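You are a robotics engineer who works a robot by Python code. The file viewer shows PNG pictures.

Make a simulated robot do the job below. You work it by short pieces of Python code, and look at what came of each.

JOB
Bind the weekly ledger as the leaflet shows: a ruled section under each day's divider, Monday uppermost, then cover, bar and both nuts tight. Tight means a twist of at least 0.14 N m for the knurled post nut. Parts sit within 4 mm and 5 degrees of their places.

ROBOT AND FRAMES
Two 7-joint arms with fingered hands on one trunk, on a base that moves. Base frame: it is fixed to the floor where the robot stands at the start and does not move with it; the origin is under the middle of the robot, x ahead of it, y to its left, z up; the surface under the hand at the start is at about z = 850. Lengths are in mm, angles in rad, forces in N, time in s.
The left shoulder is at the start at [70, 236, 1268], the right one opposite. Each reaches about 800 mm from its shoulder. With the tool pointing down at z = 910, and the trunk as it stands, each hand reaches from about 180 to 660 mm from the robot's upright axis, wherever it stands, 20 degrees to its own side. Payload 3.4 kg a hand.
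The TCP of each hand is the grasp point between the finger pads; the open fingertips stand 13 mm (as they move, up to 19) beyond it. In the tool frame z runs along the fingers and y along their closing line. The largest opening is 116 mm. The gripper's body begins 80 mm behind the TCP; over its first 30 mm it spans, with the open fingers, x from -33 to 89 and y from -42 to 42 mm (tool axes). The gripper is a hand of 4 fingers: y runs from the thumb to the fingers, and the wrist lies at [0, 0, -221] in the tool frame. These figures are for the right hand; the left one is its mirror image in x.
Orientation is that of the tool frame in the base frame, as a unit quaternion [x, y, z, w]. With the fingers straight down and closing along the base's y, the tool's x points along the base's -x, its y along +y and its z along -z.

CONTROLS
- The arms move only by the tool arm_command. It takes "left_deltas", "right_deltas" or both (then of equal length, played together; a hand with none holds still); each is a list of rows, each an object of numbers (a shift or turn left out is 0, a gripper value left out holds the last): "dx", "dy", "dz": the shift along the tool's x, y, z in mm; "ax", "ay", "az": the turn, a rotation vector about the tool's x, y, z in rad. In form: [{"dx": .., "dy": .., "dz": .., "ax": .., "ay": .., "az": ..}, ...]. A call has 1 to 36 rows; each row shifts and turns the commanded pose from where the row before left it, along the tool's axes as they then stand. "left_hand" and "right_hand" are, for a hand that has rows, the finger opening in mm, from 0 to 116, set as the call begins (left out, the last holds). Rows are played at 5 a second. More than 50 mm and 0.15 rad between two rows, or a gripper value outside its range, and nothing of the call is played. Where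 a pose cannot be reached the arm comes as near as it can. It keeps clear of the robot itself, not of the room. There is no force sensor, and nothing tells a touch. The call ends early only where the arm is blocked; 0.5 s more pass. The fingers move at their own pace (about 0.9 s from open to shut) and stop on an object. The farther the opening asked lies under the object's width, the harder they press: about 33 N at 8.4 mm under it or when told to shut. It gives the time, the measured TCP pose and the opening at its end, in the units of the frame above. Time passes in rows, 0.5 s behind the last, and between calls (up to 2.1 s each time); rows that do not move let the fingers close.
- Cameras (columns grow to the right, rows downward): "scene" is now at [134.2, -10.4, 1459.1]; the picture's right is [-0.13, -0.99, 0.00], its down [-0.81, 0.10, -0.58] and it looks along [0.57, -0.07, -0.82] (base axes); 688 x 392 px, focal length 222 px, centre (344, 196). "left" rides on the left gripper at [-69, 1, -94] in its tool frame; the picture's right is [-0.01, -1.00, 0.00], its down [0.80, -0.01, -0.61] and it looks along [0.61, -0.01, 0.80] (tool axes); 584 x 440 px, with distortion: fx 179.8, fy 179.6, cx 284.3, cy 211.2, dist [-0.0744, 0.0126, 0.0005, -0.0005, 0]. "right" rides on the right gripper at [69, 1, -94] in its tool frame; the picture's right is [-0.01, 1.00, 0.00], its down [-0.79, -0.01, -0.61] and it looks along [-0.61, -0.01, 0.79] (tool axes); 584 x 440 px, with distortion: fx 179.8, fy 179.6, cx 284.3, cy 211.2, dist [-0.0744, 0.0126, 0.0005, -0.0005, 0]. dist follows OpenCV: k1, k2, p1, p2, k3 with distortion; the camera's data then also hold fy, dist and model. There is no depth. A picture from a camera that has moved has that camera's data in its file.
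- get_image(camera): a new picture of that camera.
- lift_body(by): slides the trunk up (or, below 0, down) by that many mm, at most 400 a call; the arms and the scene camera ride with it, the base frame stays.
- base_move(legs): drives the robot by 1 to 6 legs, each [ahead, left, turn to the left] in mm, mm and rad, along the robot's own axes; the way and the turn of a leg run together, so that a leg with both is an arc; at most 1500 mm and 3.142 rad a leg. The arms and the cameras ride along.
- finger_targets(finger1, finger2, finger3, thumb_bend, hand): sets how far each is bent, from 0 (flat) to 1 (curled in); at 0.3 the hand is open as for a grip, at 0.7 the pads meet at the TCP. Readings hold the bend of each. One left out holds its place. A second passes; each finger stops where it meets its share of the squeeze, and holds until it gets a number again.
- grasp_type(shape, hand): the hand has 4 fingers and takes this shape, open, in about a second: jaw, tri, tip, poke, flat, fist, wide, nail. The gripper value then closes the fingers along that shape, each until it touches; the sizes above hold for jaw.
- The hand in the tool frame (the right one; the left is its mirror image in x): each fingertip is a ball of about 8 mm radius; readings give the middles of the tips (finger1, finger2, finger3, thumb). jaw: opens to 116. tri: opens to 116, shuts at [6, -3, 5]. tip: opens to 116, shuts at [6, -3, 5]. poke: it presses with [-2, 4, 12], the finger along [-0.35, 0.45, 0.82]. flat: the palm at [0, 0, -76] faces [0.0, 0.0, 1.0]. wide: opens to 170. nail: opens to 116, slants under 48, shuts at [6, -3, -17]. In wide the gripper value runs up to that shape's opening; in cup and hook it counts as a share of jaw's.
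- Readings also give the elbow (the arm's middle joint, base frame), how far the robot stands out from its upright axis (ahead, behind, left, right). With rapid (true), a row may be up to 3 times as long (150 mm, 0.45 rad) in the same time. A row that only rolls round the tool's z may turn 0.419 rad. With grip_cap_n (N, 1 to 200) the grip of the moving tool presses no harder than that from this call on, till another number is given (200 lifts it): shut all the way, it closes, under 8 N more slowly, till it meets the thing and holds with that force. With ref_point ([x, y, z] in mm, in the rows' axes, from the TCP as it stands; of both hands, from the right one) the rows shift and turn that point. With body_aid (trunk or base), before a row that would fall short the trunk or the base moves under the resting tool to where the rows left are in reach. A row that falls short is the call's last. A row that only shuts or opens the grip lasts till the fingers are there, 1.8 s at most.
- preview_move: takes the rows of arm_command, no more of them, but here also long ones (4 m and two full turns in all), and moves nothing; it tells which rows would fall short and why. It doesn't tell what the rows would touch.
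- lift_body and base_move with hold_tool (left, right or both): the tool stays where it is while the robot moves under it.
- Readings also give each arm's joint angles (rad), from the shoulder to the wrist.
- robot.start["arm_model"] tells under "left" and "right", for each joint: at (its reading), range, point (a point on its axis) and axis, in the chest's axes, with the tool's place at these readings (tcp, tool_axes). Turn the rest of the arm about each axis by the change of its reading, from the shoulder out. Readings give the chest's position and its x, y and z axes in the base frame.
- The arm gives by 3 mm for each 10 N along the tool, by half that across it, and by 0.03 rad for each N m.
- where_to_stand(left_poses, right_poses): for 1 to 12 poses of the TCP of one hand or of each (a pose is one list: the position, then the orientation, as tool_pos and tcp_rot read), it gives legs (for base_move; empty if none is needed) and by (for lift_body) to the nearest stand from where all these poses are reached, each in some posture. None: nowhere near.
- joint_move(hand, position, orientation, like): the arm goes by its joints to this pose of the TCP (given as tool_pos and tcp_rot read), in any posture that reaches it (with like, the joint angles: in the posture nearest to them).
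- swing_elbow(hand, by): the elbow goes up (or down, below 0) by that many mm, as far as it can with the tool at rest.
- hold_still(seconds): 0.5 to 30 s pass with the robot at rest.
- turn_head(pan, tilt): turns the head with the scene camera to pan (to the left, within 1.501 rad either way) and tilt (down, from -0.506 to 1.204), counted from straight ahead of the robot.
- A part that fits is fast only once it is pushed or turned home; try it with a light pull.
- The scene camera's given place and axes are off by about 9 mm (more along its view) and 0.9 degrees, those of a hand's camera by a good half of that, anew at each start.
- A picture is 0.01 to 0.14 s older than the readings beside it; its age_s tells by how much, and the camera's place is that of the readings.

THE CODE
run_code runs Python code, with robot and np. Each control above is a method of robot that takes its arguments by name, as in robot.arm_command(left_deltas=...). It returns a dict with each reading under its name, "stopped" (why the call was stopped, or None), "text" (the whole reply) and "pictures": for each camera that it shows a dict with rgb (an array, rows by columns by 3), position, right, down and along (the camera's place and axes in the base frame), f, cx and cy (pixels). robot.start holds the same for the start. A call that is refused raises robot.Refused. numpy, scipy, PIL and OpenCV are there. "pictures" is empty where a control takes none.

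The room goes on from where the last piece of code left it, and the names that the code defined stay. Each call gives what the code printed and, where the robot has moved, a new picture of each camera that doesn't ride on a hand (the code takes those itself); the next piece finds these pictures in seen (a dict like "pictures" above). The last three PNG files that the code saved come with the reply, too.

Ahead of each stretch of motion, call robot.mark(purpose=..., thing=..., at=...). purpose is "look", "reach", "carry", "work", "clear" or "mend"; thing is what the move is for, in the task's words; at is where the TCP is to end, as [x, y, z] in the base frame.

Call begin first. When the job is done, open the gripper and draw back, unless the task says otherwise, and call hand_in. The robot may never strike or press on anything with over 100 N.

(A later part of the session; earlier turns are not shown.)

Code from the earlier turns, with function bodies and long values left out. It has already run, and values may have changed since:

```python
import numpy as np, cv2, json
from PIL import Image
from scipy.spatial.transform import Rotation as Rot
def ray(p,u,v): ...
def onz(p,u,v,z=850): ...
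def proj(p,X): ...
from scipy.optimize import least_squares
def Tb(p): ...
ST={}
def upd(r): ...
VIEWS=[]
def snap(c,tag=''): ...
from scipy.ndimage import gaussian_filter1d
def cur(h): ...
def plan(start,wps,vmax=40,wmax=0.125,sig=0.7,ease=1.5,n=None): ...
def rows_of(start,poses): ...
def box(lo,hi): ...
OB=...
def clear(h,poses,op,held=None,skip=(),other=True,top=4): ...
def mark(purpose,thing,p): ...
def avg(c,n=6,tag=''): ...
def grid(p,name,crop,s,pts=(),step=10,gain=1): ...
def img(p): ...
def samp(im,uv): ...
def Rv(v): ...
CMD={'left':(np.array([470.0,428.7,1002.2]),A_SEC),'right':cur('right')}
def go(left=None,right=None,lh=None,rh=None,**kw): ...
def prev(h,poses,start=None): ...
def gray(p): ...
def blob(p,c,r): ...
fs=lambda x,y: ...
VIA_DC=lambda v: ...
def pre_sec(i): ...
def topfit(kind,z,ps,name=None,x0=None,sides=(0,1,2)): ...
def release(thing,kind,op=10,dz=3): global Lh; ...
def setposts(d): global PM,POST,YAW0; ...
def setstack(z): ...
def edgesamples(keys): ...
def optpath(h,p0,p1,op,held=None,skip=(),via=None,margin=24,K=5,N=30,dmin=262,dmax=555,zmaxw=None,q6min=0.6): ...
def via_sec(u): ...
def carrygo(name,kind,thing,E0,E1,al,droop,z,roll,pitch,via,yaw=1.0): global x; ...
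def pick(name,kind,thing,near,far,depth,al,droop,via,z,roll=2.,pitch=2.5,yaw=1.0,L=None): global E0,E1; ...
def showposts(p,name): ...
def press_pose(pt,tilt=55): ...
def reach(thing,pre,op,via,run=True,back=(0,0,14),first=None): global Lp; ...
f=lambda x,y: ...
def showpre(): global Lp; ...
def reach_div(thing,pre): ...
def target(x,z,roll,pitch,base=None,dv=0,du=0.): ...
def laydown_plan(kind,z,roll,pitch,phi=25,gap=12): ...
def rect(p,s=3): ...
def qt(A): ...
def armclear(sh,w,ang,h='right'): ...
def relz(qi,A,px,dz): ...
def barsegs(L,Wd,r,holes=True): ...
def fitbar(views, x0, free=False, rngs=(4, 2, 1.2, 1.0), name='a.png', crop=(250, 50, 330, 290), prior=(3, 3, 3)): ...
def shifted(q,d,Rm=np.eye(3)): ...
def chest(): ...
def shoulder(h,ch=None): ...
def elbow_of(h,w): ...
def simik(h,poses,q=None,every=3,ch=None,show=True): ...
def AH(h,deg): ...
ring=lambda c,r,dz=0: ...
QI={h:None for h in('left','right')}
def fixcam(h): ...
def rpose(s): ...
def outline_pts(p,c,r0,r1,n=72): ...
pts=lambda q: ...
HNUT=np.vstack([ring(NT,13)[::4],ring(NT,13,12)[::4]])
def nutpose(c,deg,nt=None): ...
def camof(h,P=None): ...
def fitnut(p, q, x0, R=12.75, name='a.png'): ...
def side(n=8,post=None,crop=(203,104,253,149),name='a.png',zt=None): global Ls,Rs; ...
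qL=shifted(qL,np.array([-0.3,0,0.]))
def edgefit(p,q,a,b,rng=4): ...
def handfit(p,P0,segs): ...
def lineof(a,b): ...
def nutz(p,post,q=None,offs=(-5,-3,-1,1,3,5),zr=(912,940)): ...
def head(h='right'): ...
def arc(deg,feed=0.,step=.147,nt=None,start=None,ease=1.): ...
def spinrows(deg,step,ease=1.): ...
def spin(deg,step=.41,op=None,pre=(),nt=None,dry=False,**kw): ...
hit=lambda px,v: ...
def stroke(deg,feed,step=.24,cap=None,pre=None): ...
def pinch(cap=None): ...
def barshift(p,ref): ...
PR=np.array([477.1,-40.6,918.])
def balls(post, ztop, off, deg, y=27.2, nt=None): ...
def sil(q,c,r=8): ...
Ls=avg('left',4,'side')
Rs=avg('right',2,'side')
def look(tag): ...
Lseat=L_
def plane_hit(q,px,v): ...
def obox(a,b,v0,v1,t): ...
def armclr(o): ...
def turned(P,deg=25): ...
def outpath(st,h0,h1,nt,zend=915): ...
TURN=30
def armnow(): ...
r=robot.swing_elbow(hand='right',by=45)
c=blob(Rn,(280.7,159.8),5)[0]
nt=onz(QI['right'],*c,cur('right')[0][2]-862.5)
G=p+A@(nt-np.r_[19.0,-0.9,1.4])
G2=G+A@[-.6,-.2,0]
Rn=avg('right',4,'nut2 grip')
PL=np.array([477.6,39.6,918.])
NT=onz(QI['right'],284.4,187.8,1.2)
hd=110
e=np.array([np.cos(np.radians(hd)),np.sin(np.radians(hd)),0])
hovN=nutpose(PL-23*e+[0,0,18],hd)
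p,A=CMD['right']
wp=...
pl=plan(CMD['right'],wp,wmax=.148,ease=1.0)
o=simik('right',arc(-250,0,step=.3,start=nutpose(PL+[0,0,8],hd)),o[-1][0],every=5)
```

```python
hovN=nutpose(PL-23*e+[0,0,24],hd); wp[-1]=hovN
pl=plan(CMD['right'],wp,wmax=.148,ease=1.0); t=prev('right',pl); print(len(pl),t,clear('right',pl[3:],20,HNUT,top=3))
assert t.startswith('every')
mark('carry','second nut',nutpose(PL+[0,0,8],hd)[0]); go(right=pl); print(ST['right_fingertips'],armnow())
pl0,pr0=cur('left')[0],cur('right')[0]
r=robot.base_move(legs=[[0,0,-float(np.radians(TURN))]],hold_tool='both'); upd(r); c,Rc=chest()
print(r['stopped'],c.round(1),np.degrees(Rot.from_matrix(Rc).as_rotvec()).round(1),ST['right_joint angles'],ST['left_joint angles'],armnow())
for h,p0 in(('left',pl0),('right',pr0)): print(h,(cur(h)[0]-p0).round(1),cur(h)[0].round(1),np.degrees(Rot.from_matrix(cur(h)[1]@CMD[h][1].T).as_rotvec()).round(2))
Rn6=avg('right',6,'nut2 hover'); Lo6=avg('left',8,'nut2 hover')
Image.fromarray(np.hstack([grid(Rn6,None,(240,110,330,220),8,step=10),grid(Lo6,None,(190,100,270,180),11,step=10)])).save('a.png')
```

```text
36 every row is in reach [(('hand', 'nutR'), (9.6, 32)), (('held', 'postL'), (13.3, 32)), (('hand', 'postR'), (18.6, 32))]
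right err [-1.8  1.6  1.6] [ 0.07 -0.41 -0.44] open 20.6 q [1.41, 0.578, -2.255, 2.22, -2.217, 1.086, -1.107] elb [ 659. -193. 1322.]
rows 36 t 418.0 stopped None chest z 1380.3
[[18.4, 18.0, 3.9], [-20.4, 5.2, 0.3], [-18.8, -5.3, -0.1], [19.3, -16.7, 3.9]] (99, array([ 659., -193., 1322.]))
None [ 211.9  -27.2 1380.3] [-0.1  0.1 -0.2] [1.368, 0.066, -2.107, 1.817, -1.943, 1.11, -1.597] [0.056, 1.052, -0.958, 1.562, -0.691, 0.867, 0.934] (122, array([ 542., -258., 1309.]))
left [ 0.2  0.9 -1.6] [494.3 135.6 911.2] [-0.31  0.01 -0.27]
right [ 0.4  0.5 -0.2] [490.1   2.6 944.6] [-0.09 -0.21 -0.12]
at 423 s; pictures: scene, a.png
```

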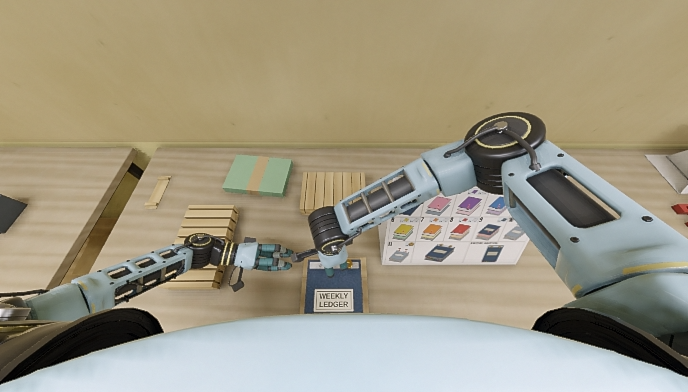

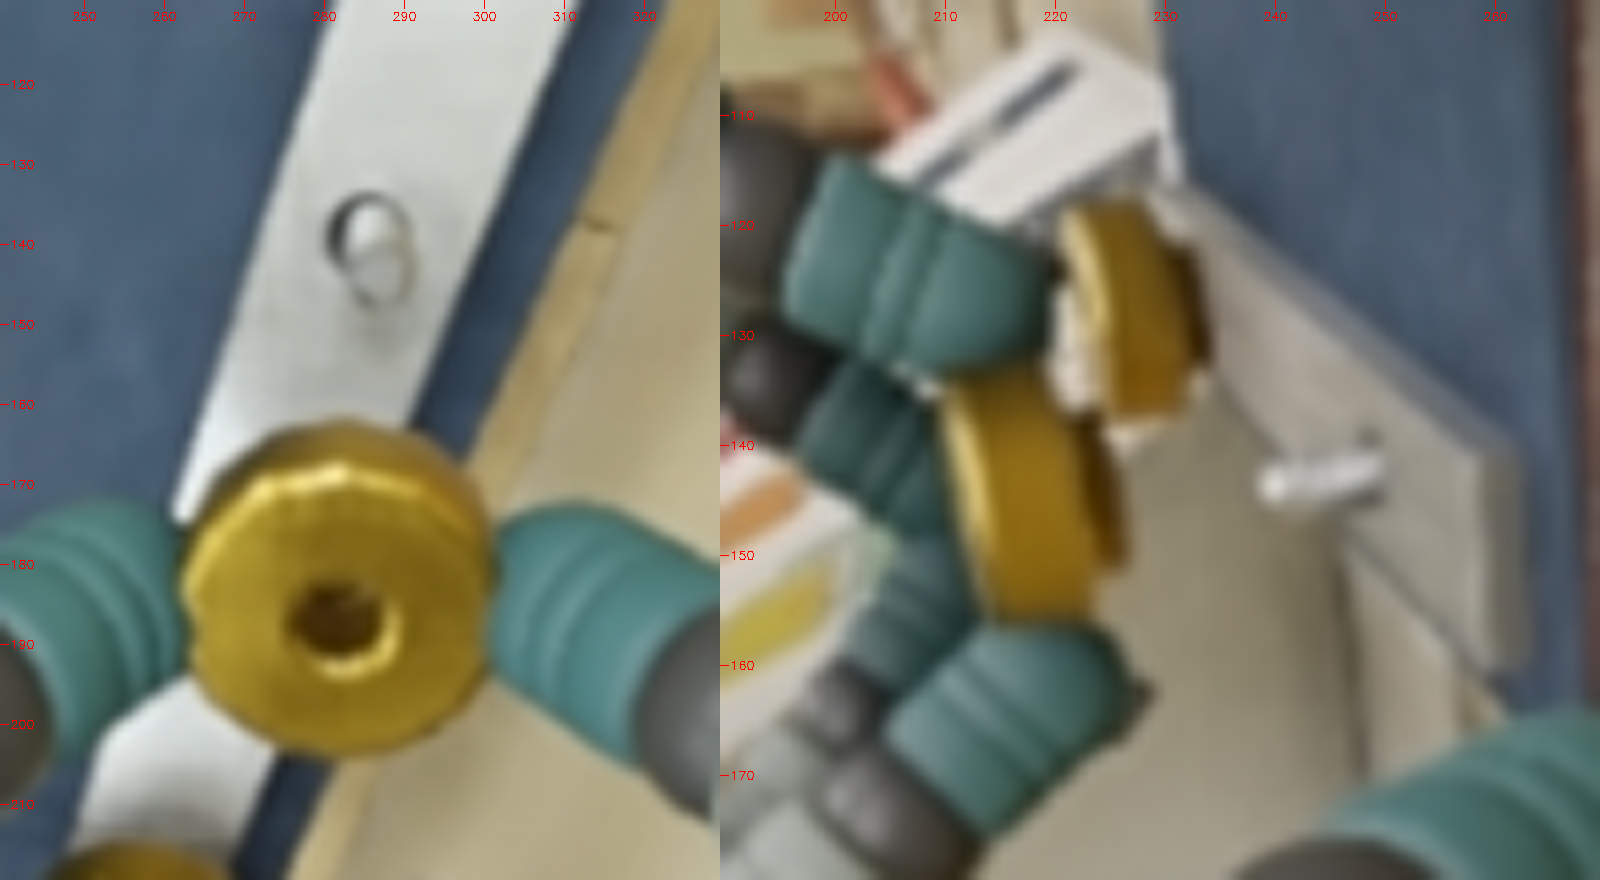

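```python
sh=barshift(Lo6,Lseat); print(sh)
qL1=dict(qL); qL=dict(qL1); qL['cx']=qL1['cx']+sh[0][0]; qL['cy']=qL1['cy']+sh[0][1]
print('nut R top',nutz(Lo6,PR,offs=(-9,-7,-5,-3)))
hit=lambda px,v:(lambda o,d:(o+d*(v-o[1])/d[1]).round(1))(*ray(qL,*px))
print('left post',hit((238.6,143.5),39.6),hit((249.5,142.3),39.6))
p,A=CMD['right']; pr_=cur('right')[0]; qR=camof('right',(pr_,A))
c=onz(qR,282.0,187.3,pr_[2]-1.2); print('nut',c.round(2),'by left cam',nutz(Lo6,c,zr=(930,960)),'post',onz(qR,286.6,143.3,918).round(2),'hole',onz(qR,285.4,138.6,907.4).round(2))
ptsR=[proj(qR,ring(c,12.8,-1)),proj(qR,ring(c,12.8,-9)),proj(qR,np.vstack([ring(c,3.7),ring(onz(qR,286.6,143.3,918),3,-1)]))]
ptsL=[proj(qL,ring(c,12.8,0)),proj(qL,ring(c,12.8,-9.5)),proj(qL,np.vstack([ring(c,8.5,-12.8),[PL]]))]
Image.fromarray(np.hstack([grid(Rn6,None,(254,130,312,210),11,ptsR,step=10),grid(Lo6,None,(200,122,255,177),16,ptsL,step=10)])).save('a.png')
```

```text
[[0.46, 0.36], [0.38, 1.13]]
nut R top (921.9, 0.11)
left post [477.8  39.6 918.5] [478.1  39.6 907.6]
nut [482.5   19.92 943.4 ] by left cam (942.1, 0.16) post [478.91  39.25 918.  ] hole [478.18  39.29 907.4 ]
at 423 s; pictures: a.png
```

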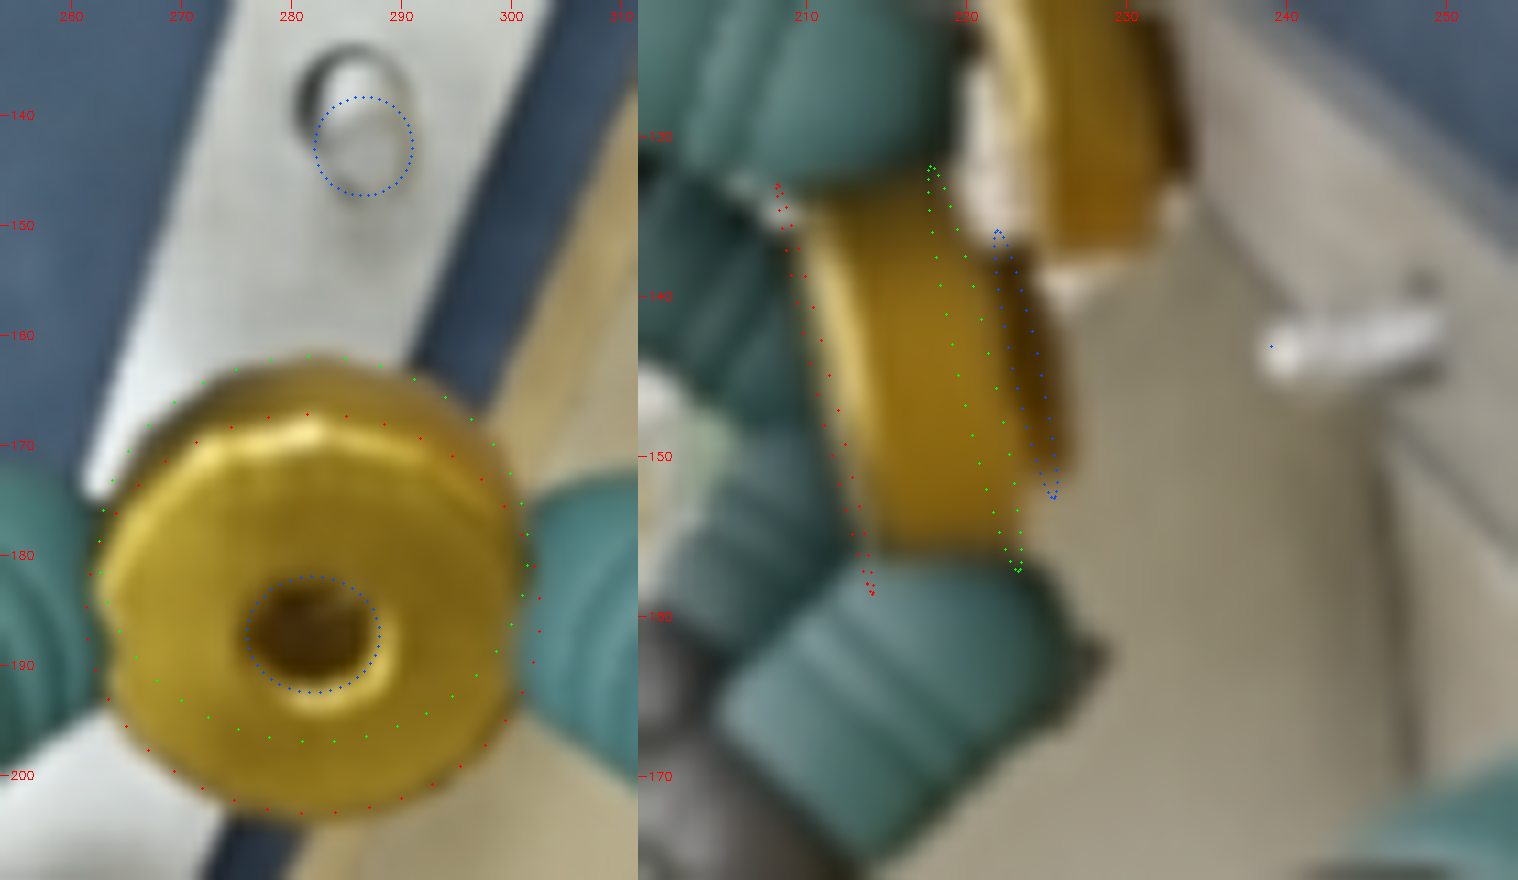

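```python
PL=np.array([477.9,39.6,918.3]); NT=onz(QI['right'],282.0,187.3,1.2); print(NT.round(2))
d=np.array([-4.0,19.7,0]); P6=p+d+[0,0,-8.3]
go(right=plan(CMD['right'],[(p+d*.7+[0,0,-3],A,8),(P6,A,5)],ease=1,sig=.3))
BARC=np.array([478.2,-0.8]); CROPL=(212,120,262,165)
side(post=PL,crop=CROPL,zt=934); print(nutz(Ls,PL,zr=(918,948)))
q1=camof('right',(pr_+(P6-p),A))
for a,b in(((469.2,48,907.4),(469.2,66,907.4)),((487.2,55,907.4),(487.2,66,907.4)),((471,69.2,907.4),(485,69.2,907.4))):
    X0=edgefit(Rn6,qR,a,b,3); X=edgefit(Rs,q1,a,b,3); print(len(X),X0.mean(0).round(2),X.mean(0).round(2))
```

```text
[18.87 -1.27  1.2 ]
right err [-2.6  1.5 -0.1] [ 0.01 -0.26  0.04] open 20.4 q [1.333, 0.0, -2.101, 1.745, -1.941, 1.112, -1.595] elb [ 542. -243. 1301.]
rows 5 t 424.8 stopped None chest z 1380.3
nut top by readings [477.3  39.1 933.6]
(933.8, 0.23)
17 [469.26  57.   907.4 ] [469.67  57.01 907.4 ]
10 [488.03  60.51 907.4 ] [488.49  60.45 907.4 ]
14 [478.03  69.71 907.4 ] [478.   70.  907.4]
at 425 s; pictures: scene, a.png
```

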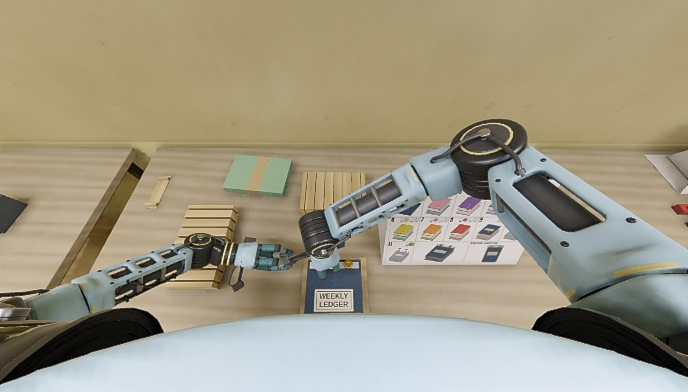

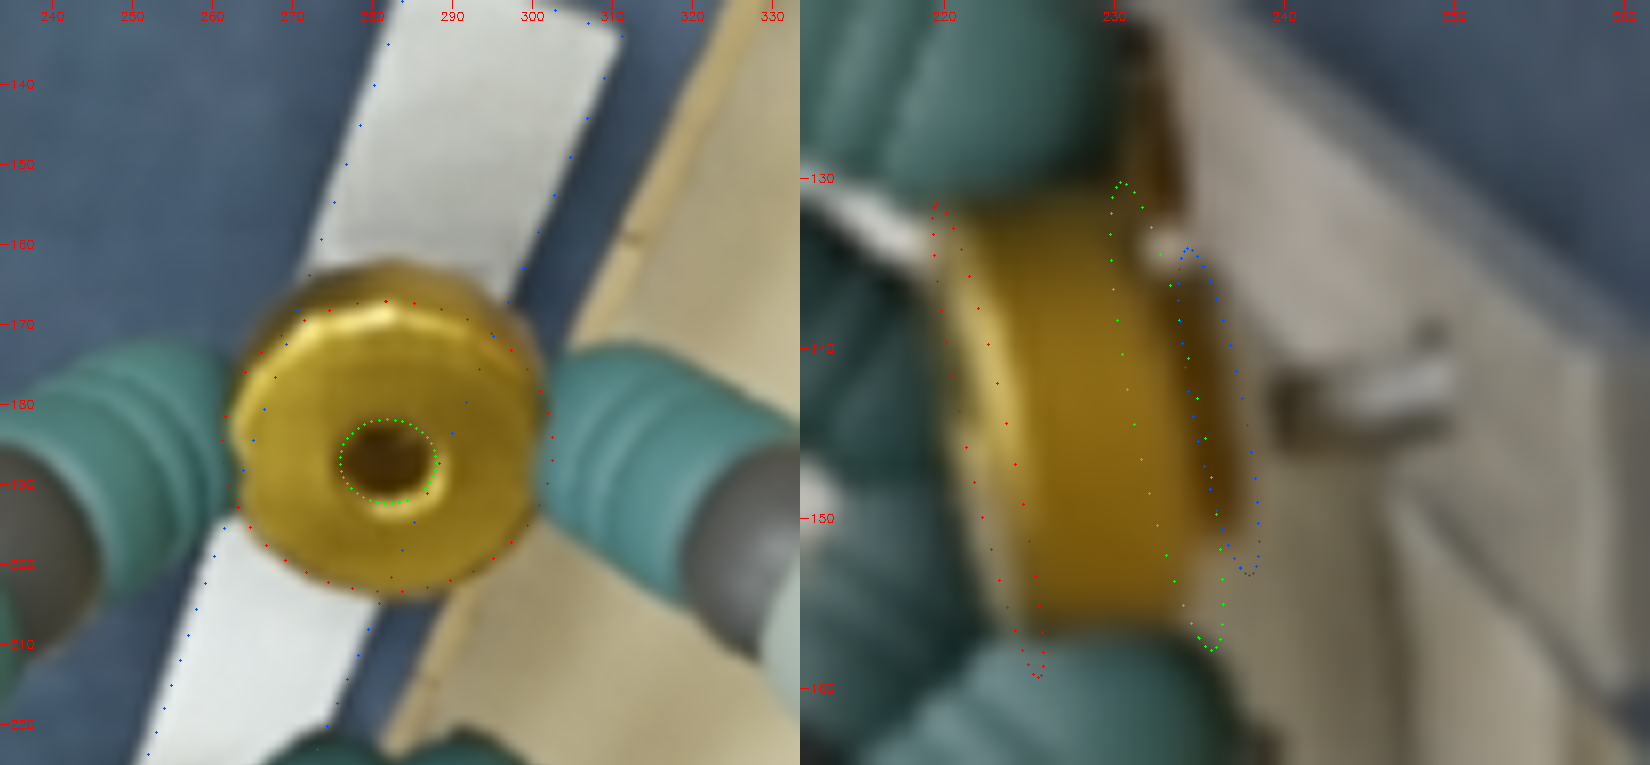

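```python
P7=P6+[.3,.3,-10]
go(right=plan(CMD['right'],[(P6+[.3,.3,-1.5],A,2.5),(P7,A,2.5)],ease=.7,sig=.2)); print(ST['right_fingertips'])
side(post=PL,crop=CROPL,zt=925.5); print(nutz(Ls,PL,zr=(912,942)))
```

```text
right err [-1.6  1.3  1.3] [-0.09 -0.21 -0.12] open 20.4 q [1.314, -0.007, -2.115, 1.719, -1.951, 1.098, -1.602] elb [ 541. -239. 1301.]
rows 5 t 426.0 stopped None chest z 1380.4
[[19.0, 17.1, 4.0], [-20.4, 5.2, 0.3], [-18.8, -5.3, -0.1], [18.6, -18.0, 4.7]]
nut top by readings [478.7  39.2 925. ]
(925.25, 0.2)
at 426 s; pictures: scene, a.png
```

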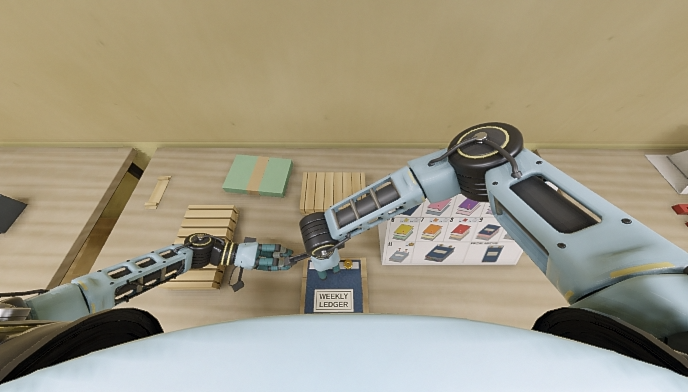

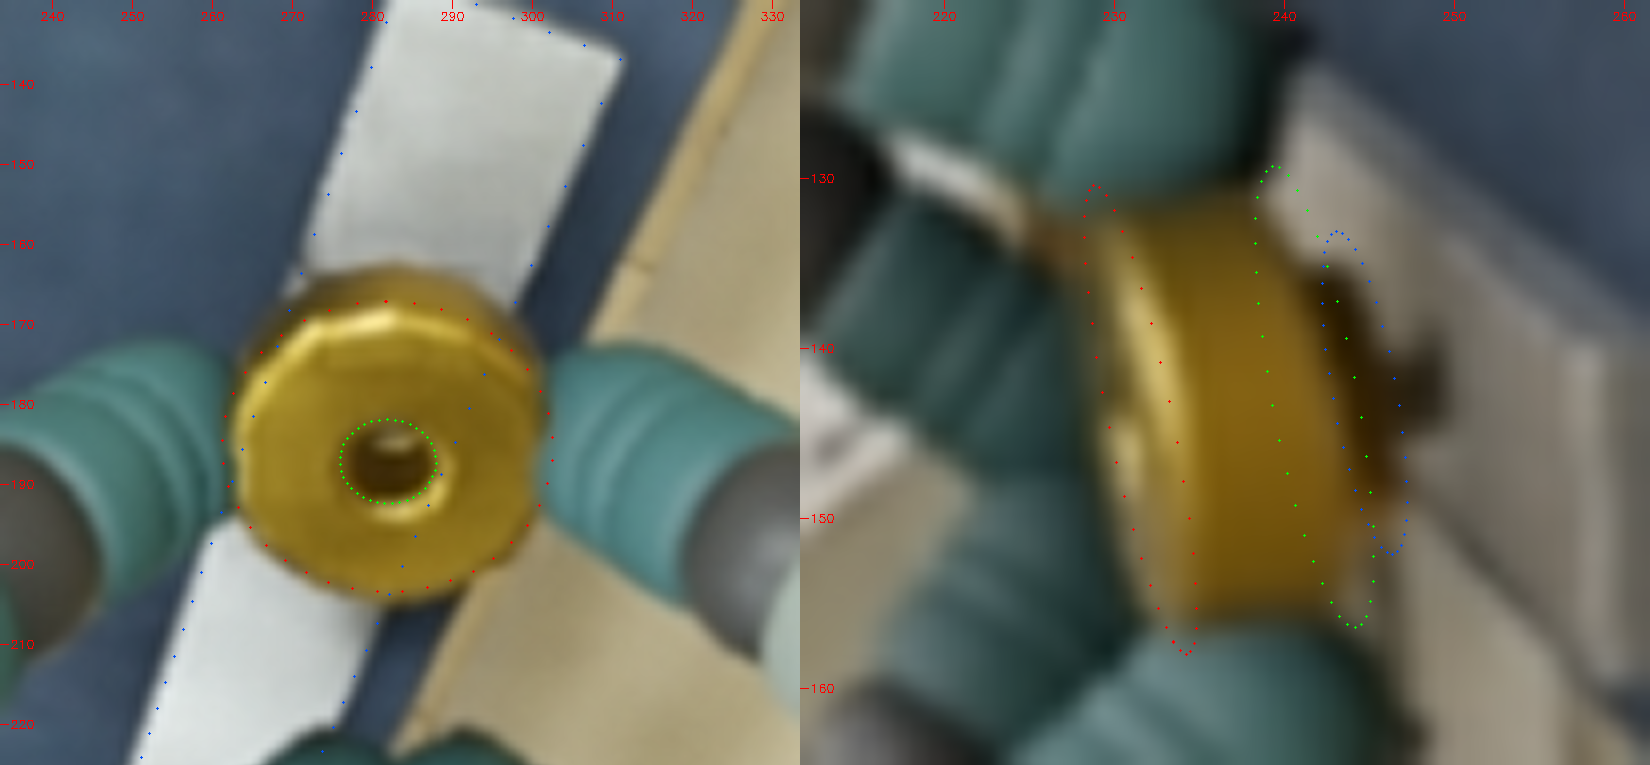

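```python
NT=onz(QI['right'],282.6,187.8,0.8); print(NT.round(2))
full=arc(-290,0,step=.3); t=prev('right',full); c=clear('right',full,38,top=5); print(t,c); o=simik('right',full,every=6); print(armclr(o))
assert t.startswith('every') and dict(c).get(('hand','other'),(99,))[0]>8
mark('work','second nut',full[-1][0]); Lref=Ls
stroke(290,0.6,step=.2); print(barshift(avg('left',2,'x'),Lref))
t=prev('right',arc(325,0,step=.3)); print(t); assert t.startswith('every')
spin(325,step=.33,op=38,pre=[dict(dz=-1.0),dict(dz=0.)],rapid=True)
def state(post,crop,name='a.png',zg=None):
    global Ls,Rs
    Ls=avg('left',8,'side'); Rs=avg('right',3,'side'); z=nutz(Ls,post,offs=(-7,-5,-3,-1,1,3),zr=(912,938)); print('nut top',z,'shift',barshift(Ls,Lref))
    h=head(); b=[np.vstack([sil(qL,c) for c in balls(post,z[0],1.2,h)[:2]]),proj(qL,ring(np.r_[post[:2],z[0]],12.8))]
    a=grid(Rs,None,(244,152,324,222),11,[proj(QI['right'],ring(np.array([18.7,-.9,1.2]),12.7,1)),proj(QI['right'],ring(np.array([18.7,-.9,1.2]),3.7))],step=10); b=grid(Ls,None,crop,13,b,step=5); H=min(len(a),len(b))
    Image.fromarray(np.hstack([a[:H],b[:H]])).save(name); return z[0]
CROPL=(210,110,265,170); zN=state(PL,CROPL)
```

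```text
[18.74 -0.9   0.8 ]
every row is in reach [(('hand', 'bar'), (4.9, 3)), (('hand', 'nutR'), (8.6, 3)), (('hand', 'stack'), (9.4, 0)), (('hand', 'postL'), (9.9, 3)), (('hand', 'postR'), (21.8, 3))]
0 [485.  20. 925.] [ 0.  0. -1.] [ 1.29  0.01 -2.1   1.71 -1.96  1.11 -1.48] 0.0 0.0 [ 537. -243. 1292.] [ 485.   20. 1146.] 422
6 [462.  37. 925.] [ 0.  0. -1.] [ 1.01  0.06 -1.88  1.7  -2.18  1.35  0.25] 0.0 0.0 [ 506. -253. 1228.] [ 462.   37. 1146.] 424
12 [484.  56. 925.] [ 0.  0. -1.] [ 0.71  0.04 -1.56  1.58 -2.43  1.56  1.77] 0.0 0.0 [ 456. -246. 1172.] [ 484.   56. 1146.] 447
17 [499.  39. 925.] [ 0.  0. -1.] [ 0.45  0.05 -1.27  1.61 -2.69  1.69  2.87] 0.0 0.0 [ 404. -251. 1137.] [ 499.   39. 1146.] 442
[117, 117, 117, 118, 118, 118, 118, 119, 120, 121, 121, 121, 122, 122, 123, 125, 127, 129]
stroke 290 rows 27 err [-2.1  2.   0.8] [-0.18 -0.27 -0.4 ] head 180.0 q7 2.929 t 431.8 None [[18.9, 15.7, 3.0], [-20.4, 5.2, 0.3], [-18.8, -5.3, -0.1], [18.6, -18.0, 4.7]]
[[0.31, -0.39], [-0.12, 0.04]]
every row is in reach
spin 325 rows 21 err [-2.6  0.5  1.5] [-0.03 -0.23  0.29] head 145.0 q [1.4, -0.08, -2.183, 1.676, -1.85, 1.007, -2.218] elb [ 541. -221. 1318.] t 437.4 None [[19.3, 26.4, 5.0], [-18.7, 26.7, 4.3], [-18.9, -26.9, 4.3], [17.9, -27.4, 4.4]] [5.934, -0.698]
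nut top (924.9, 0.87) shift [[0.19, 0.05], [0.1, 0.29]]
at 437 s; pictures: scene, a.png
```

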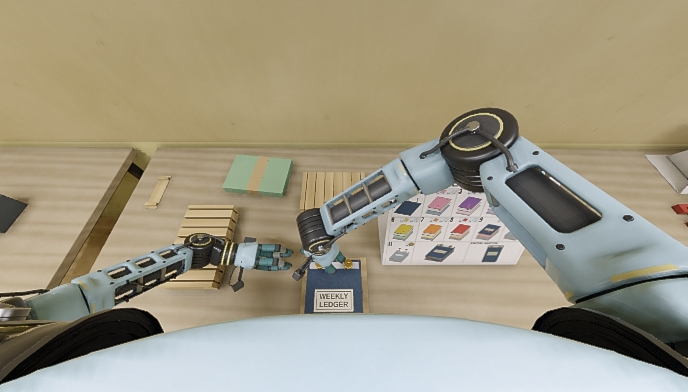

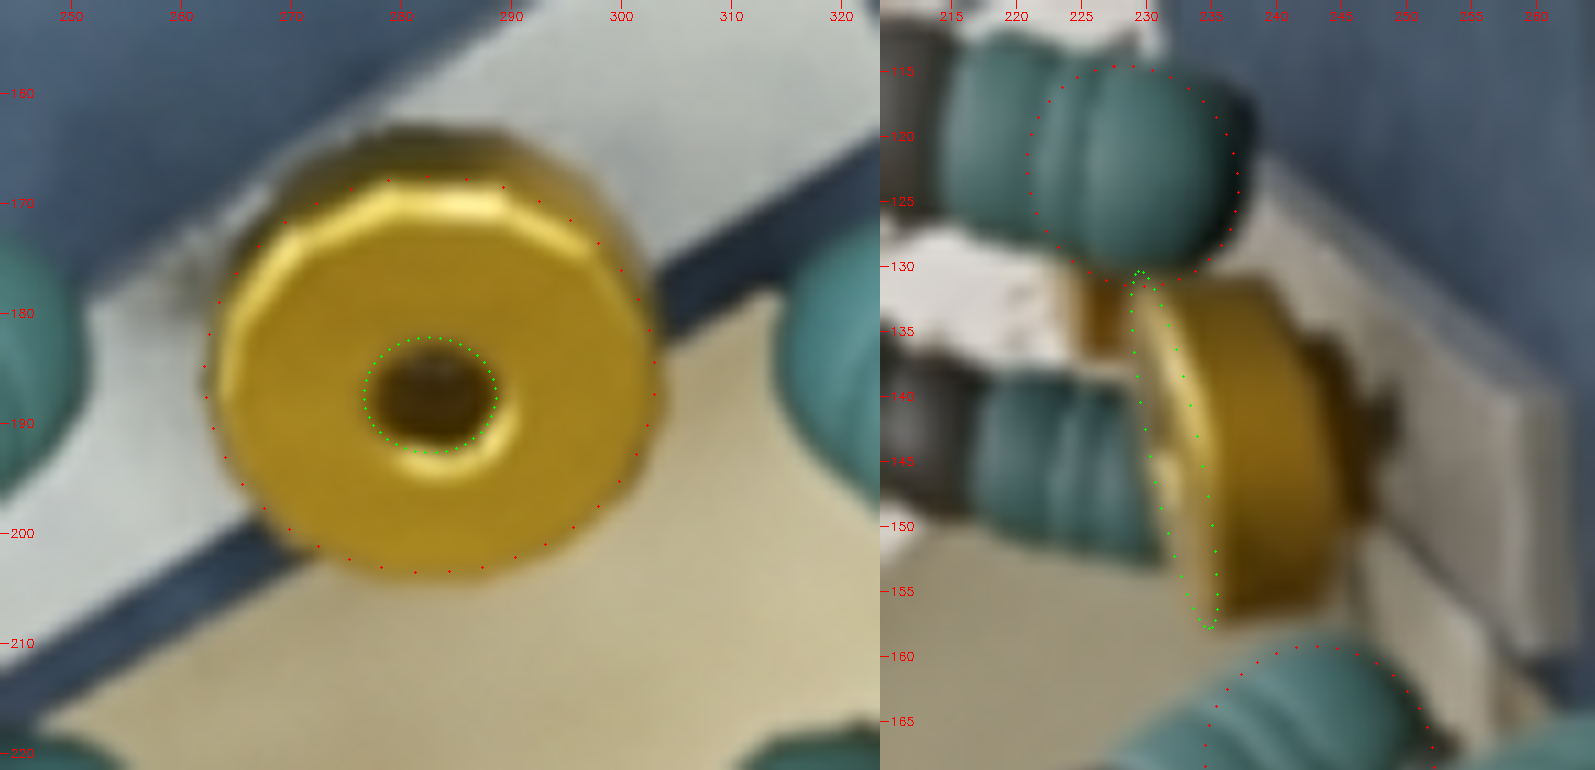

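```python
OFFS=(1,3,5,7); z0=nutz(Lref,PL,offs=OFFS,zr=(912,938)); z1=nutz(Ls,PL,offs=OFFS,zr=(912,938)); print(z0,z1)
def tshift(p,ref,u,v,ru,rv):
    g0,g1=gray(ref),gray(p); T=np.ascontiguousarray(g0[v-rv:v+rv+1,u-ru:u+ru+1]); m=7
    res=cv2.matchTemplate(np.ascontiguousarray(g1[v-rv-m:v+rv+1+m,u-ru-m:u+ru+1+m]),T,cv2.TM_CCOEFF_NORMED); loc=cv2.minMaxLoc(res)[3]
    M=np.array([[1,0,u-ru-m+loc[0]],[0,1,v-rv-m+loc[1]]],np.float32); cc,M=cv2.findTransformECC(T,g1,M,cv2.MOTION_TRANSLATION,(3,40,1e-4),None,1); return (M[:,2]-[u-ru,v-rv]).round(2),round(cc,3)
LF=Ls; zN=z1[0]; zH0=zN+0.8      # TCP height in the reference view
def handz(p): s,cc=tshift(p,LF,222,120,11,5); return zH0-s[0]/1.0,cc
def nutpx(R_):
    E=outline_pts(R_,(283,187),15,26,n=48); X=np.array([onz(QI['right'],*e,2.2) for e in E if e[1]>185])
    return least_squares(lambda x:np.linalg.norm(X[:,:2]-x[:2],axis=1)-12.4,[18,0],loss='soft_l1',f_scale=.3).x
n0=nutpx(Rs); print(n0); N0=onz(QI['right'],283.0,187.8,.8)[:2]-n0; print(N0)
def cycle(deg,want=1.0,back=None):
    global zN,NT
    zh,cc=handz(Ls); off=zh-zN; n=nutpx(Rs)+N0+[-(off-1.2)*.57,0]; d=np.array([n[0]-18.8,n[1]+.9,off-want]); d[:2]*=.7; print('offset',round(off,2),cc,'nut in tool',n.round(2),'move',d.round(2))
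    assert np.abs(d).max()<3 and cc>.9
    p,A=CMD['right']; T=(p+A@d,A); go(right=[T]*3,rh=12); NT=np.array([18.8,-.9,want])
    stroke(deg,deg/360*1.15,step=.24); t=ST['right_fingertips']; assert t[0][1]-t[3][1]>31,'slipped'
    spin(back or deg,step=.33,op=38,pre=[dict(dz=0.),dict(dz=0.)],rapid=True)
    zo=zN; state(PL,CROPL); zN=nutz(Ls,PL,offs=OFFS,zr=(912,938))[0]; print('==> nut top',zN,'down',round(zo-zN,2),'hand',handz(Ls)); return zo-zN
for k in range(2):
    if cycle(325)<0.6: break
```

```text
(925.65, 0.15) (925.0, 0.23)
[17.77 -0.65]
[ 0.98 -0.  ]
offset 0.8 1.0 nut in tool [18.97 -0.66] move [ 0.12  0.17 -0.2 ]
right err [-2.9  0.4  1.1] [-0.15 -0.33  0.29] open 17.6 q [1.4, -0.082, -2.183, 1.674, -1.85, 1.009, -2.218] elb [ 543. -222. 1316.]
rows 3 t 438.8 stopped None chest z 1380.2
stroke 325 rows 26 err [-1.2 -1.2  0.9] [ 0.11  0.02 -0.06] head 180.0 q7 2.948 t 444.5 None [[18.6, 17.4, 4.7], [-19.2, 5.4, 0.0], [-18.6, -5.0, 0.0], [18.5, -16.6, 3.9]]
spin 325 rows 21 err [-0.4  1.2  3. ] [-0.01 -0.11  0.04] head 145.0 q [1.408, -0.087, -2.192, 1.67, -1.836, 0.995, -2.215] elb [ 542. -219. 1321.] t 450.1 None [[20.0, 26.8, 4.6], [-18.8, 27.9, 5.0], [-18.8, -26.7, 4.7], [17.5, -26.8, 5.1]] [5.934, -0.698]
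nut top (924.05, 0.31) shift [[0.39, -0.23], [-0.04, -0.11]]
==> nut top 924.05 down 0.95 hand (np.float64(925.8599999999999), 0.996)
offset 1.81 0.996 nut in tool [18.89 -1.53] move [ 0.06 -0.44  0.81]
right err [-1.4  1.6  1.4] [ 0.1  -0.13 -0.12] open 20.0 q [1.405, -0.089, -2.194, 1.667, -1.84, 0.995, -2.213] elb [ 543. -220. 1318.]
rows 3 t 451.3 stopped None chest z 1380.2
stroke 325 rows 26 err [-1.5 -0.5  2.9] [-0.18 -0.27  0.18] head 180.0 q7 2.95 t 457.0 None [[18.9, 17.7, 3.4], [-18.9, 5.5, -0.2], [-18.1, -5.0, 0.8], [17.9, -17.6, 4.3]]
spin 325 rows 21 err [-2.6  0.8  1.9] [ 0.1  -0.13  0.29] head 145.0 q [1.41, -0.087, -2.196, 1.676, -1.84, 0.991, -2.215] elb [ 546. -221. 1318.] t 462.4 None [[19.4, 26.8, 4.2], [-19.7, 27.0, 3.4], [-19.4, -26.8, 4.0], [19.0, -27.1, 4.0]] [5.934, -0.698]
nut top (923.25, 0.28) shift [[0.42, -0.8], [-0.21, -0.32]]
==> nut top 923.15 down 0.9 hand (np.float64(925.99), 0.992)
at 462 s; pictures: scene, a.png
```

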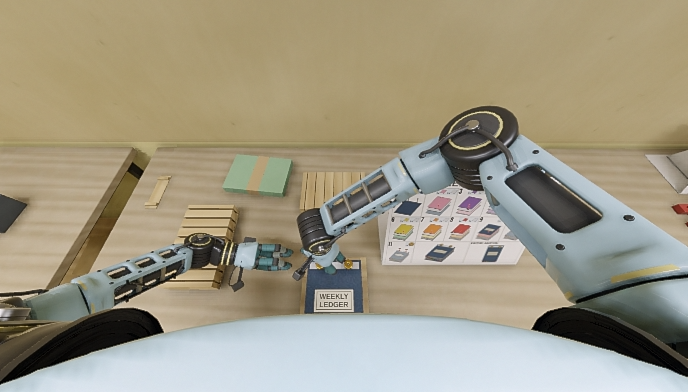

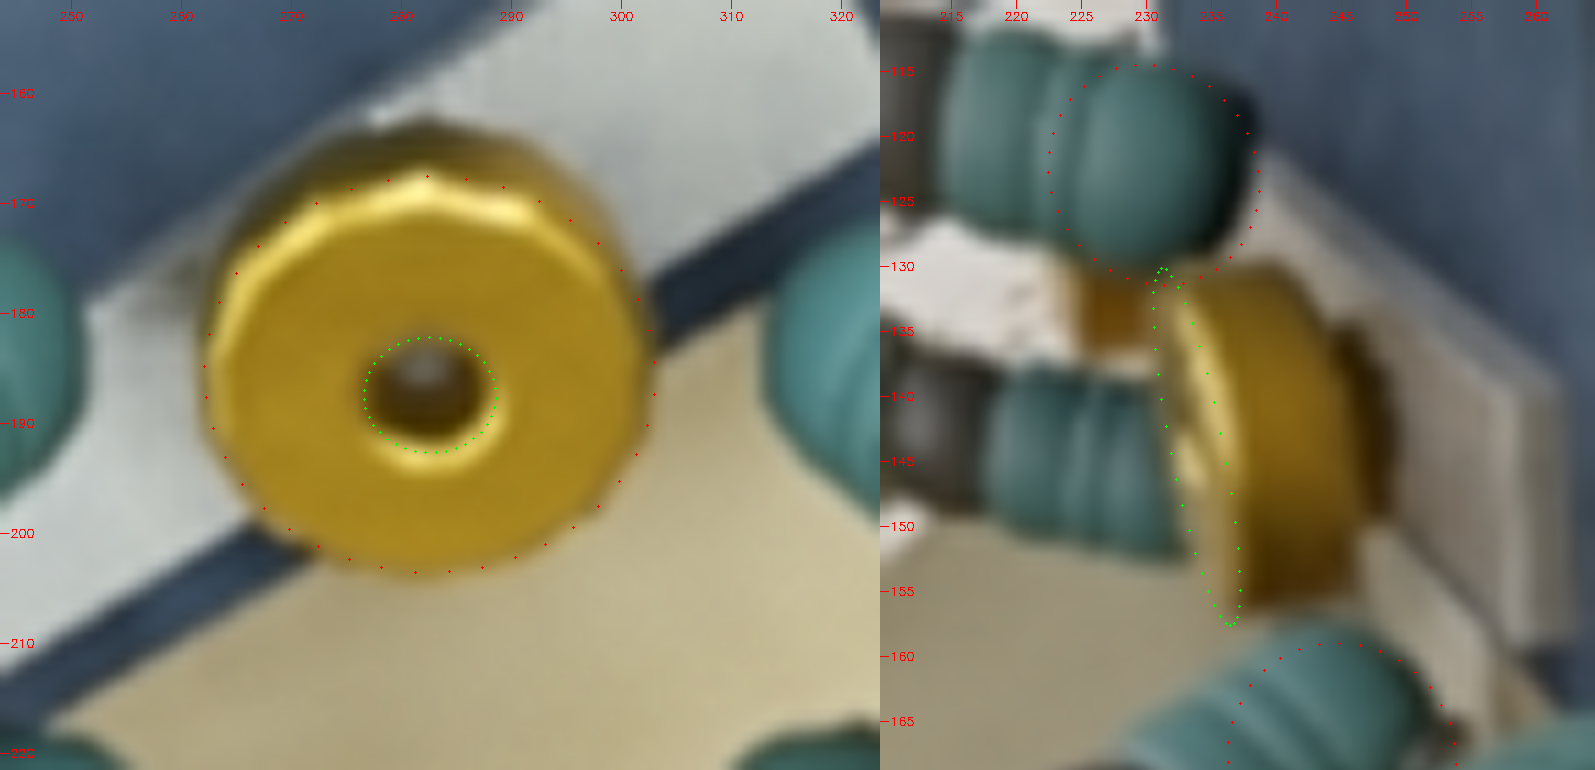

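```python
def nutfit(R_,zt=1.2,c0=None):
    # centre from the hole's and the rim's outline; twist from the facets of the chamfer
    c=np.array([18.7,-.9]) if c0 is None else np.array(c0[:2],float); im=img(R_)
    for it in range(2):
        pts=[]
        for a in np.radians(np.r_[125:236:5]):
            rr=np.arange(9.5,16,.05); X=np.c_[c[0]+rr*np.cos(a),c[1]+rr*np.sin(a),np.full(len(rr),zt+.8)]; pr_=samp(im,proj(QI['right'],X)); y=(pr_[:,0]+pr_[:,1])/2-pr_[:,2]
            pts.append(X[(-gaussian_filter1d(y,7,order=1)).argmax(),:2])
        pts=np.array(pts); c=least_squares(lambda x:np.linalg.norm(pts-x,axis=1)-12.75,c,loss='soft_l1',f_scale=.25).x
    th=np.radians(np.arange(-62,62,.5)); g=0
    for r,dz in((11.9,.2),(12.3,.5),(12.6,.9),(12.75,2.5),(12.75,4.5)):
        pr_=samp(im,proj(QI['right'],np.c_[c[0]+r*np.cos(th),c[1]+r*np.sin(th),np.full(len(th),zt+dz)])).sum(1); g=g+np.abs(gaussian_filter1d(pr_,3,order=1))
    g=(g-gaussian_filter1d(g,25))*np.hanning(len(g))**.5; z=(g*np.exp(14j*th)).sum()
    return c.round(2),round(float(np.degrees(np.angle(z))/14),1),round(float(abs(z)/np.abs(g).sum()),2)
for p_ in VIEWS[-45:]:
    if p_['cam']=='right' and p_['tag'] in('side','a','b','s0','nut2 hover','nut2 grip'): print(p_['id'],p_['tag'],nutfit(p_))
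def level(want=1.0):
    global Ls,Rs
    zh,cc=handz(Ls); off=zh-zN; n=nutpx(Rs)+N0+[-(off-1.2)*.57,0]; d=np.array([n[0]-18.8,n[1]+.9,off-want]); print('offset',round(off,2),'nut in tool',n.round(2),'move',d.round(2))
    assert np.abs(d).max()<3.5 and cc>.9
    p,A=CMD['right']; go(right=[(p+A@d,A)]); Ls=avg('left',4,'lev'); Rs=avg('right',2,'lev'); off=handz(Ls)[0]-zN; n=nutpx(Rs)+N0+[-(off-1.2)*.57,0]; print('  now',round(off,2),n.round(2)); return off,n
def stroke(deg,feed,step=.24,ease=1.5):
    rows=spinrows(-deg,step,ease); k=int(round(feed/.3))
    for i in range(k): rows[int((i+.5)/k*len(rows))]['dz']=.3
    p,A=CMD['right']; c=p+A@np.r_[NT[:2],0]-[0,0,.3*k]; A2=Rv([0,0,-deg])@A; p2=c-A2@np.r_[NT[:2],0]
    r=robot.arm_command(right_deltas=rows,ref_point=[float(NT[0]),float(NT[1]),0.],**({'rapid':True} if step>.149 else {})); upd(r); p_,A_=cur('right'); e=p_-p2; er=np.degrees(Rot.from_matrix(A_@A2.T).as_rotvec())
    CMD['right']=(p2,A2); t=ST['right_fingertips']
    print('stroke',deg,'rows',len(rows),'err',e.round(1),er.round(2),'head',round(head(),1),'t',r['time_s'],r['stopped'],t[0],t[3]); return e,er
off,n=level(0.8)
```

```text
221 side (array([17.12, -1.48]), -2.7, 0.46)
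222 a (array([17.55, -1.56]), -4.5, 0.3)
223 b (array([17.18, -1.15]), -1.9, 0.43)
226 side (array([17.82, -1.77]), -9.9, 0.4)
228 side (array([19.4 , -1.24]), -9.1, 0.41)
230 side (array([20.56, -0.97]), -10.2, 0.53)
232 side (array([19.13, -0.8 ]), 3.0, 0.48)
234 side (array([18.38, -0.5 ]), 4.0, 0.41)
235 s0 (array([19.36, -0.99]), 4.3, 0.39)
252 nut2 grip (array([18.08,  0.01]), 3.1, 0.65)
253 nut2 hover (array([18.79, -1.27]), 0.2, 0.46)
256 side (array([18.84, -1.14]), 0.3, 0.43)
258 side (array([18.42, -1.1 ]), 1.2, 0.4)
261 side (array([18.34, -0.73]), -11.2, 0.38)
263 side (array([18.83, -1.66]), 5.0, 0.36)
265 side (array([18.85, -1.44]), -0.8, 0.4)
offset 2.84 nut in tool [18.32 -1.28] move [-0.48 -0.38  2.04]
right err [-2.6  2.2  3.3] [ 0.1  -0.13  0.14] open 39.1 q [1.407, -0.087, -2.197, 1.672, -1.843, 0.99, -2.213] elb [ 541. -219. 1319.]
rows 1 t 463.0 stopped None chest z 1378.1
  now 1.56 [18.12 -1.25]
at 463 s; pictures: scene
```

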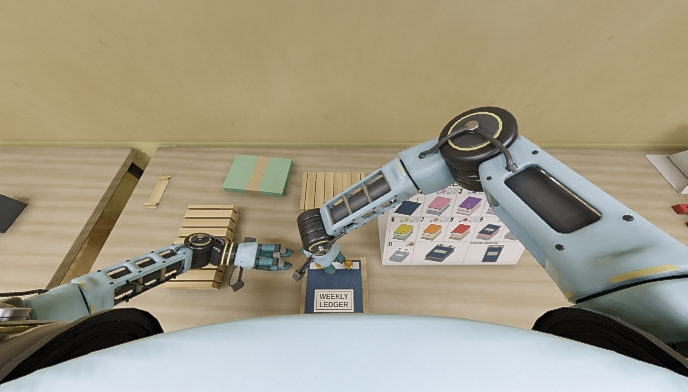

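```python
def regrip(n,off):
    global NT
    p,A=CMD['right']; NT=np.array([n[0],n[1],off]); go(right=[CMD['right']]*3,rh=12)
def back(deg):
    global zN
    spin(deg,step=.33,op=38,pre=[dict(dz=0.),dict(dz=0.)],rapid=True)
    zo=zN; state(PL,CROPL); zN=nutz(Ls,PL,offs=OFFS,zr=(912,938))[0]; print('==> nut top',zN,'down',round(zo-zN,2),'hand',handz(Ls))
regrip(n,off); print(nutfit(snap('right','a')))
e,er=stroke(325,1.2); print(nutfit(snap('right','b')))
assert ST['right_fingertips'][0][1]-ST['right_fingertips'][3][1]>31 and np.abs(e[:2]).max()<5
back(325)
```

```text
right err [-2.6  1.7  2.6] [ 0.1  -0.13  0.14] open 21.8 q [1.407, -0.089, -2.199, 1.672, -1.845, 0.99, -2.211] elb [ 543. -220. 1316.]
rows 3 t 464.1 stopped None chest z 1378.1
(array([17.51, -1.18]), 3.9, 0.35)
stroke 325 rows 26 err [-1.8  0.3  2.9] [-0.23 -0.04 -0.18] head 180.0 t 469.8 None [19.4, 17.5, 3.9] [18.0, -18.6, 3.8]
(array([17.61, -1.68]), 3.4, 0.48)
spin 325 rows 21 err [-2.   1.8  3.1] [ 0.1  -0.13  0.14] head 145.0 q [1.408, -0.094, -2.204, 1.663, -1.834, 0.983, -2.217] elb [ 543. -220. 1320.] t 475.3 None [[19.3, 27.2, 4.8], [-18.5, 26.0, 5.5], [-19.5, -27.2, 4.6], [18.5, -27.2, 3.4]] [5.934, -0.698]
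nut top (922.2, 1.19) shift [[0.64, 1.86], [0.1, -0.76]]
==> nut top 922.25 down 0.9 hand (np.float64(923.1099999999999), 0.986)
at 475 s; pictures: scene, a.png
```

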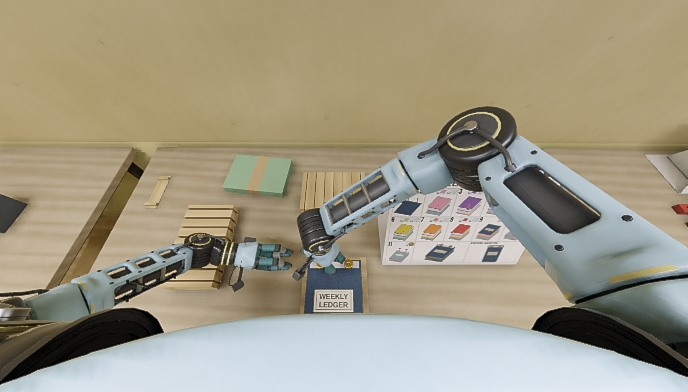

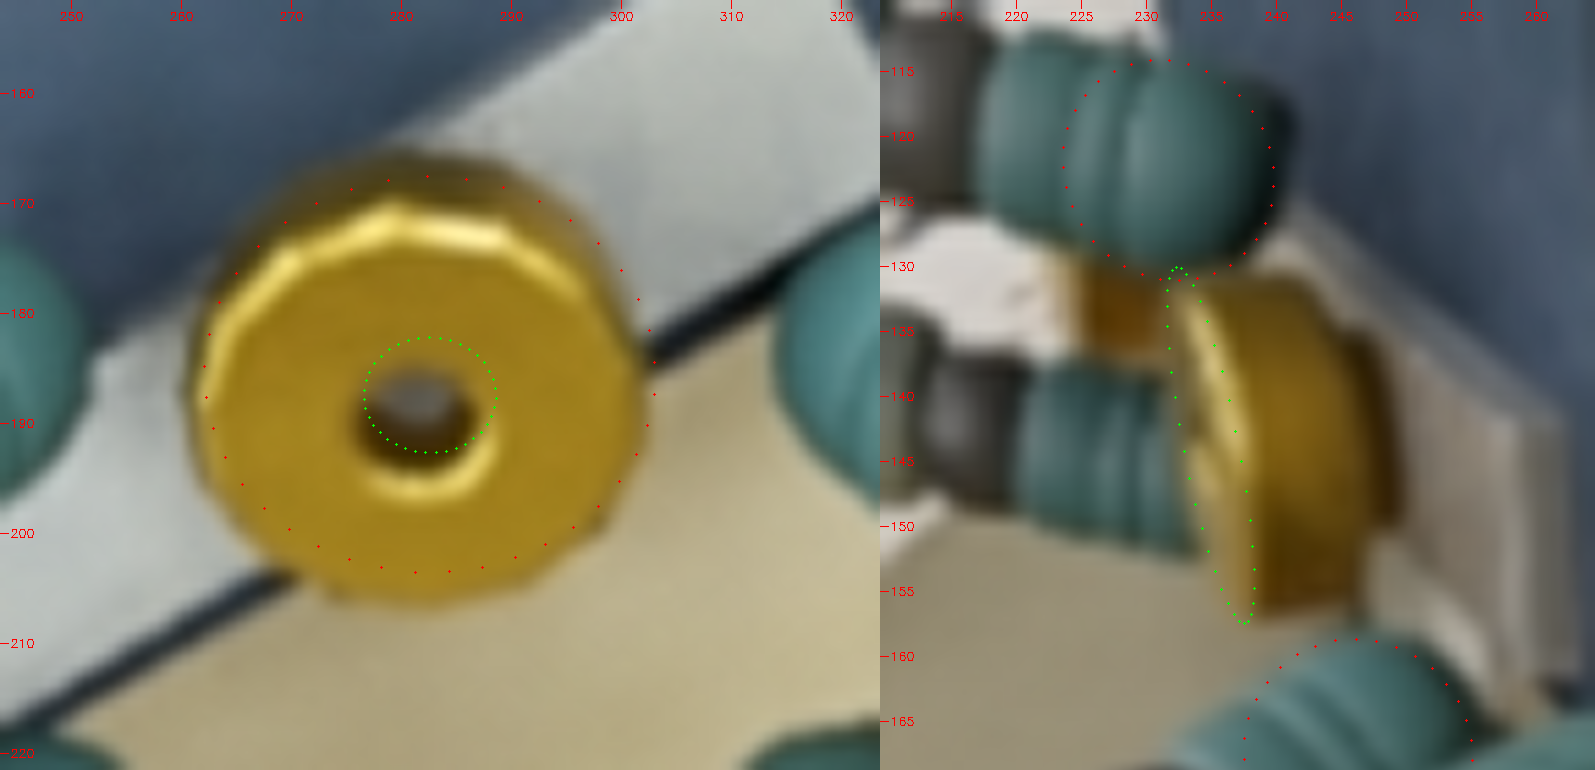

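```python
off,n=level(1.5)
regrip(n,off); f0=nutfit(avg('right',2,'a'),zt=off); print(f0)
def creep(segs,f0,off):
    ims=[]
    for d in segs:
        e,er=stroke(d,0.,step=.147 if d<100 else .2,ease=1.); R_=avg('right',2,'b'); f=nutfit(R_,zt=off); dph=(f[1]-f0[1]+12.86)%25.71-12.86; dc=f[0]-f0[0]
        print('    ',f,'twist change',round(dph,1),'drift',dc.round(1),barshift(snap('left','b'),Lref)); ims.append(grid(R_,None,(254,156,312,212),6,step=0)); f0=f
        if abs(dph)>3.5 or np.abs(dc).max()>1.3 or np.abs(e[:2]).max()>5.5: print('RESISTS'); break
    Image.fromarray(np.hstack(ims[-5:])).save('a.png'); return f0
f0=creep([115]+[30]*7,f0,off)
```

```text
offset 0.86 nut in tool [17.15 -1.75] move [-1.65 -0.85 -0.64]
right err [-1.8  2.8  2.8] [ 0.21 -0.14 -0.06] open 39.0 q [1.414, -0.086, -2.204, 1.67, -1.836, 0.981, -2.215] elb [ 546. -219. 1320.]
rows 1 t 475.9 stopped None chest z 1379.2
  now 1.45 [19.26 -0.86]
right err [-1.9  2.9  2.4] [ 0.1  -0.13 -0.06] open 19.7 q [1.412, -0.087, -2.206, 1.672, -1.838, 0.979, -2.213] elb [ 546. -219. 1320.]
rows 3 t 477.1 stopped None chest z 1379.2
(array([18.58, -1.01]), -3.6, 0.36)
stroke 115 rows 12 err [-4.7  0.1  4.2] [-0.16 -0.2   0.1 ] head 30.0 t 480.1 None [19.5, 16.7, 4.4] [19.7, -19.6, 4.7]
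     (array([21.27, -1.77]), -6.1, 0.54) twist change -2.5 drift [ 2.7 -0.8] [[0.89, 3.41], [0.08, -0.51]]
RESISTS
at 480 s; pictures: scene, a.png
```

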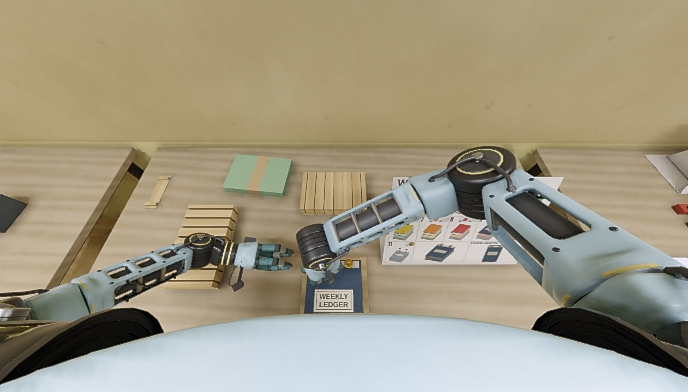

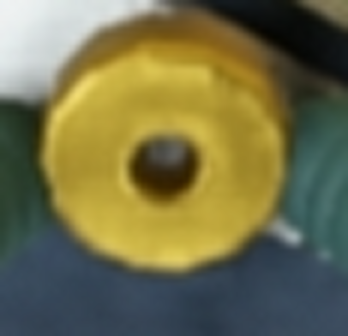

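```python
L_=avg('left',10,'res'); R_=avg('right',5,'res')
print(nutz(L_,PL,offs=(6,7,8,9,10),zr=(912,938)),nutz(L_,PL,offs=(-10,-9,-8),zr=(912,938)))
Image.fromarray(np.hstack([grid(Ls,None,(215,110,275,170),13,step=5),grid(L_,None,(215,110,275,170),13,step=5)])).save('a.png')
grid(R_,'b.png',(150,60,420,260),5,step=20);
```

```text
(920.9, 0.16) (931.0, 0.05)
at 480 s; pictures: a.png, b.png
```

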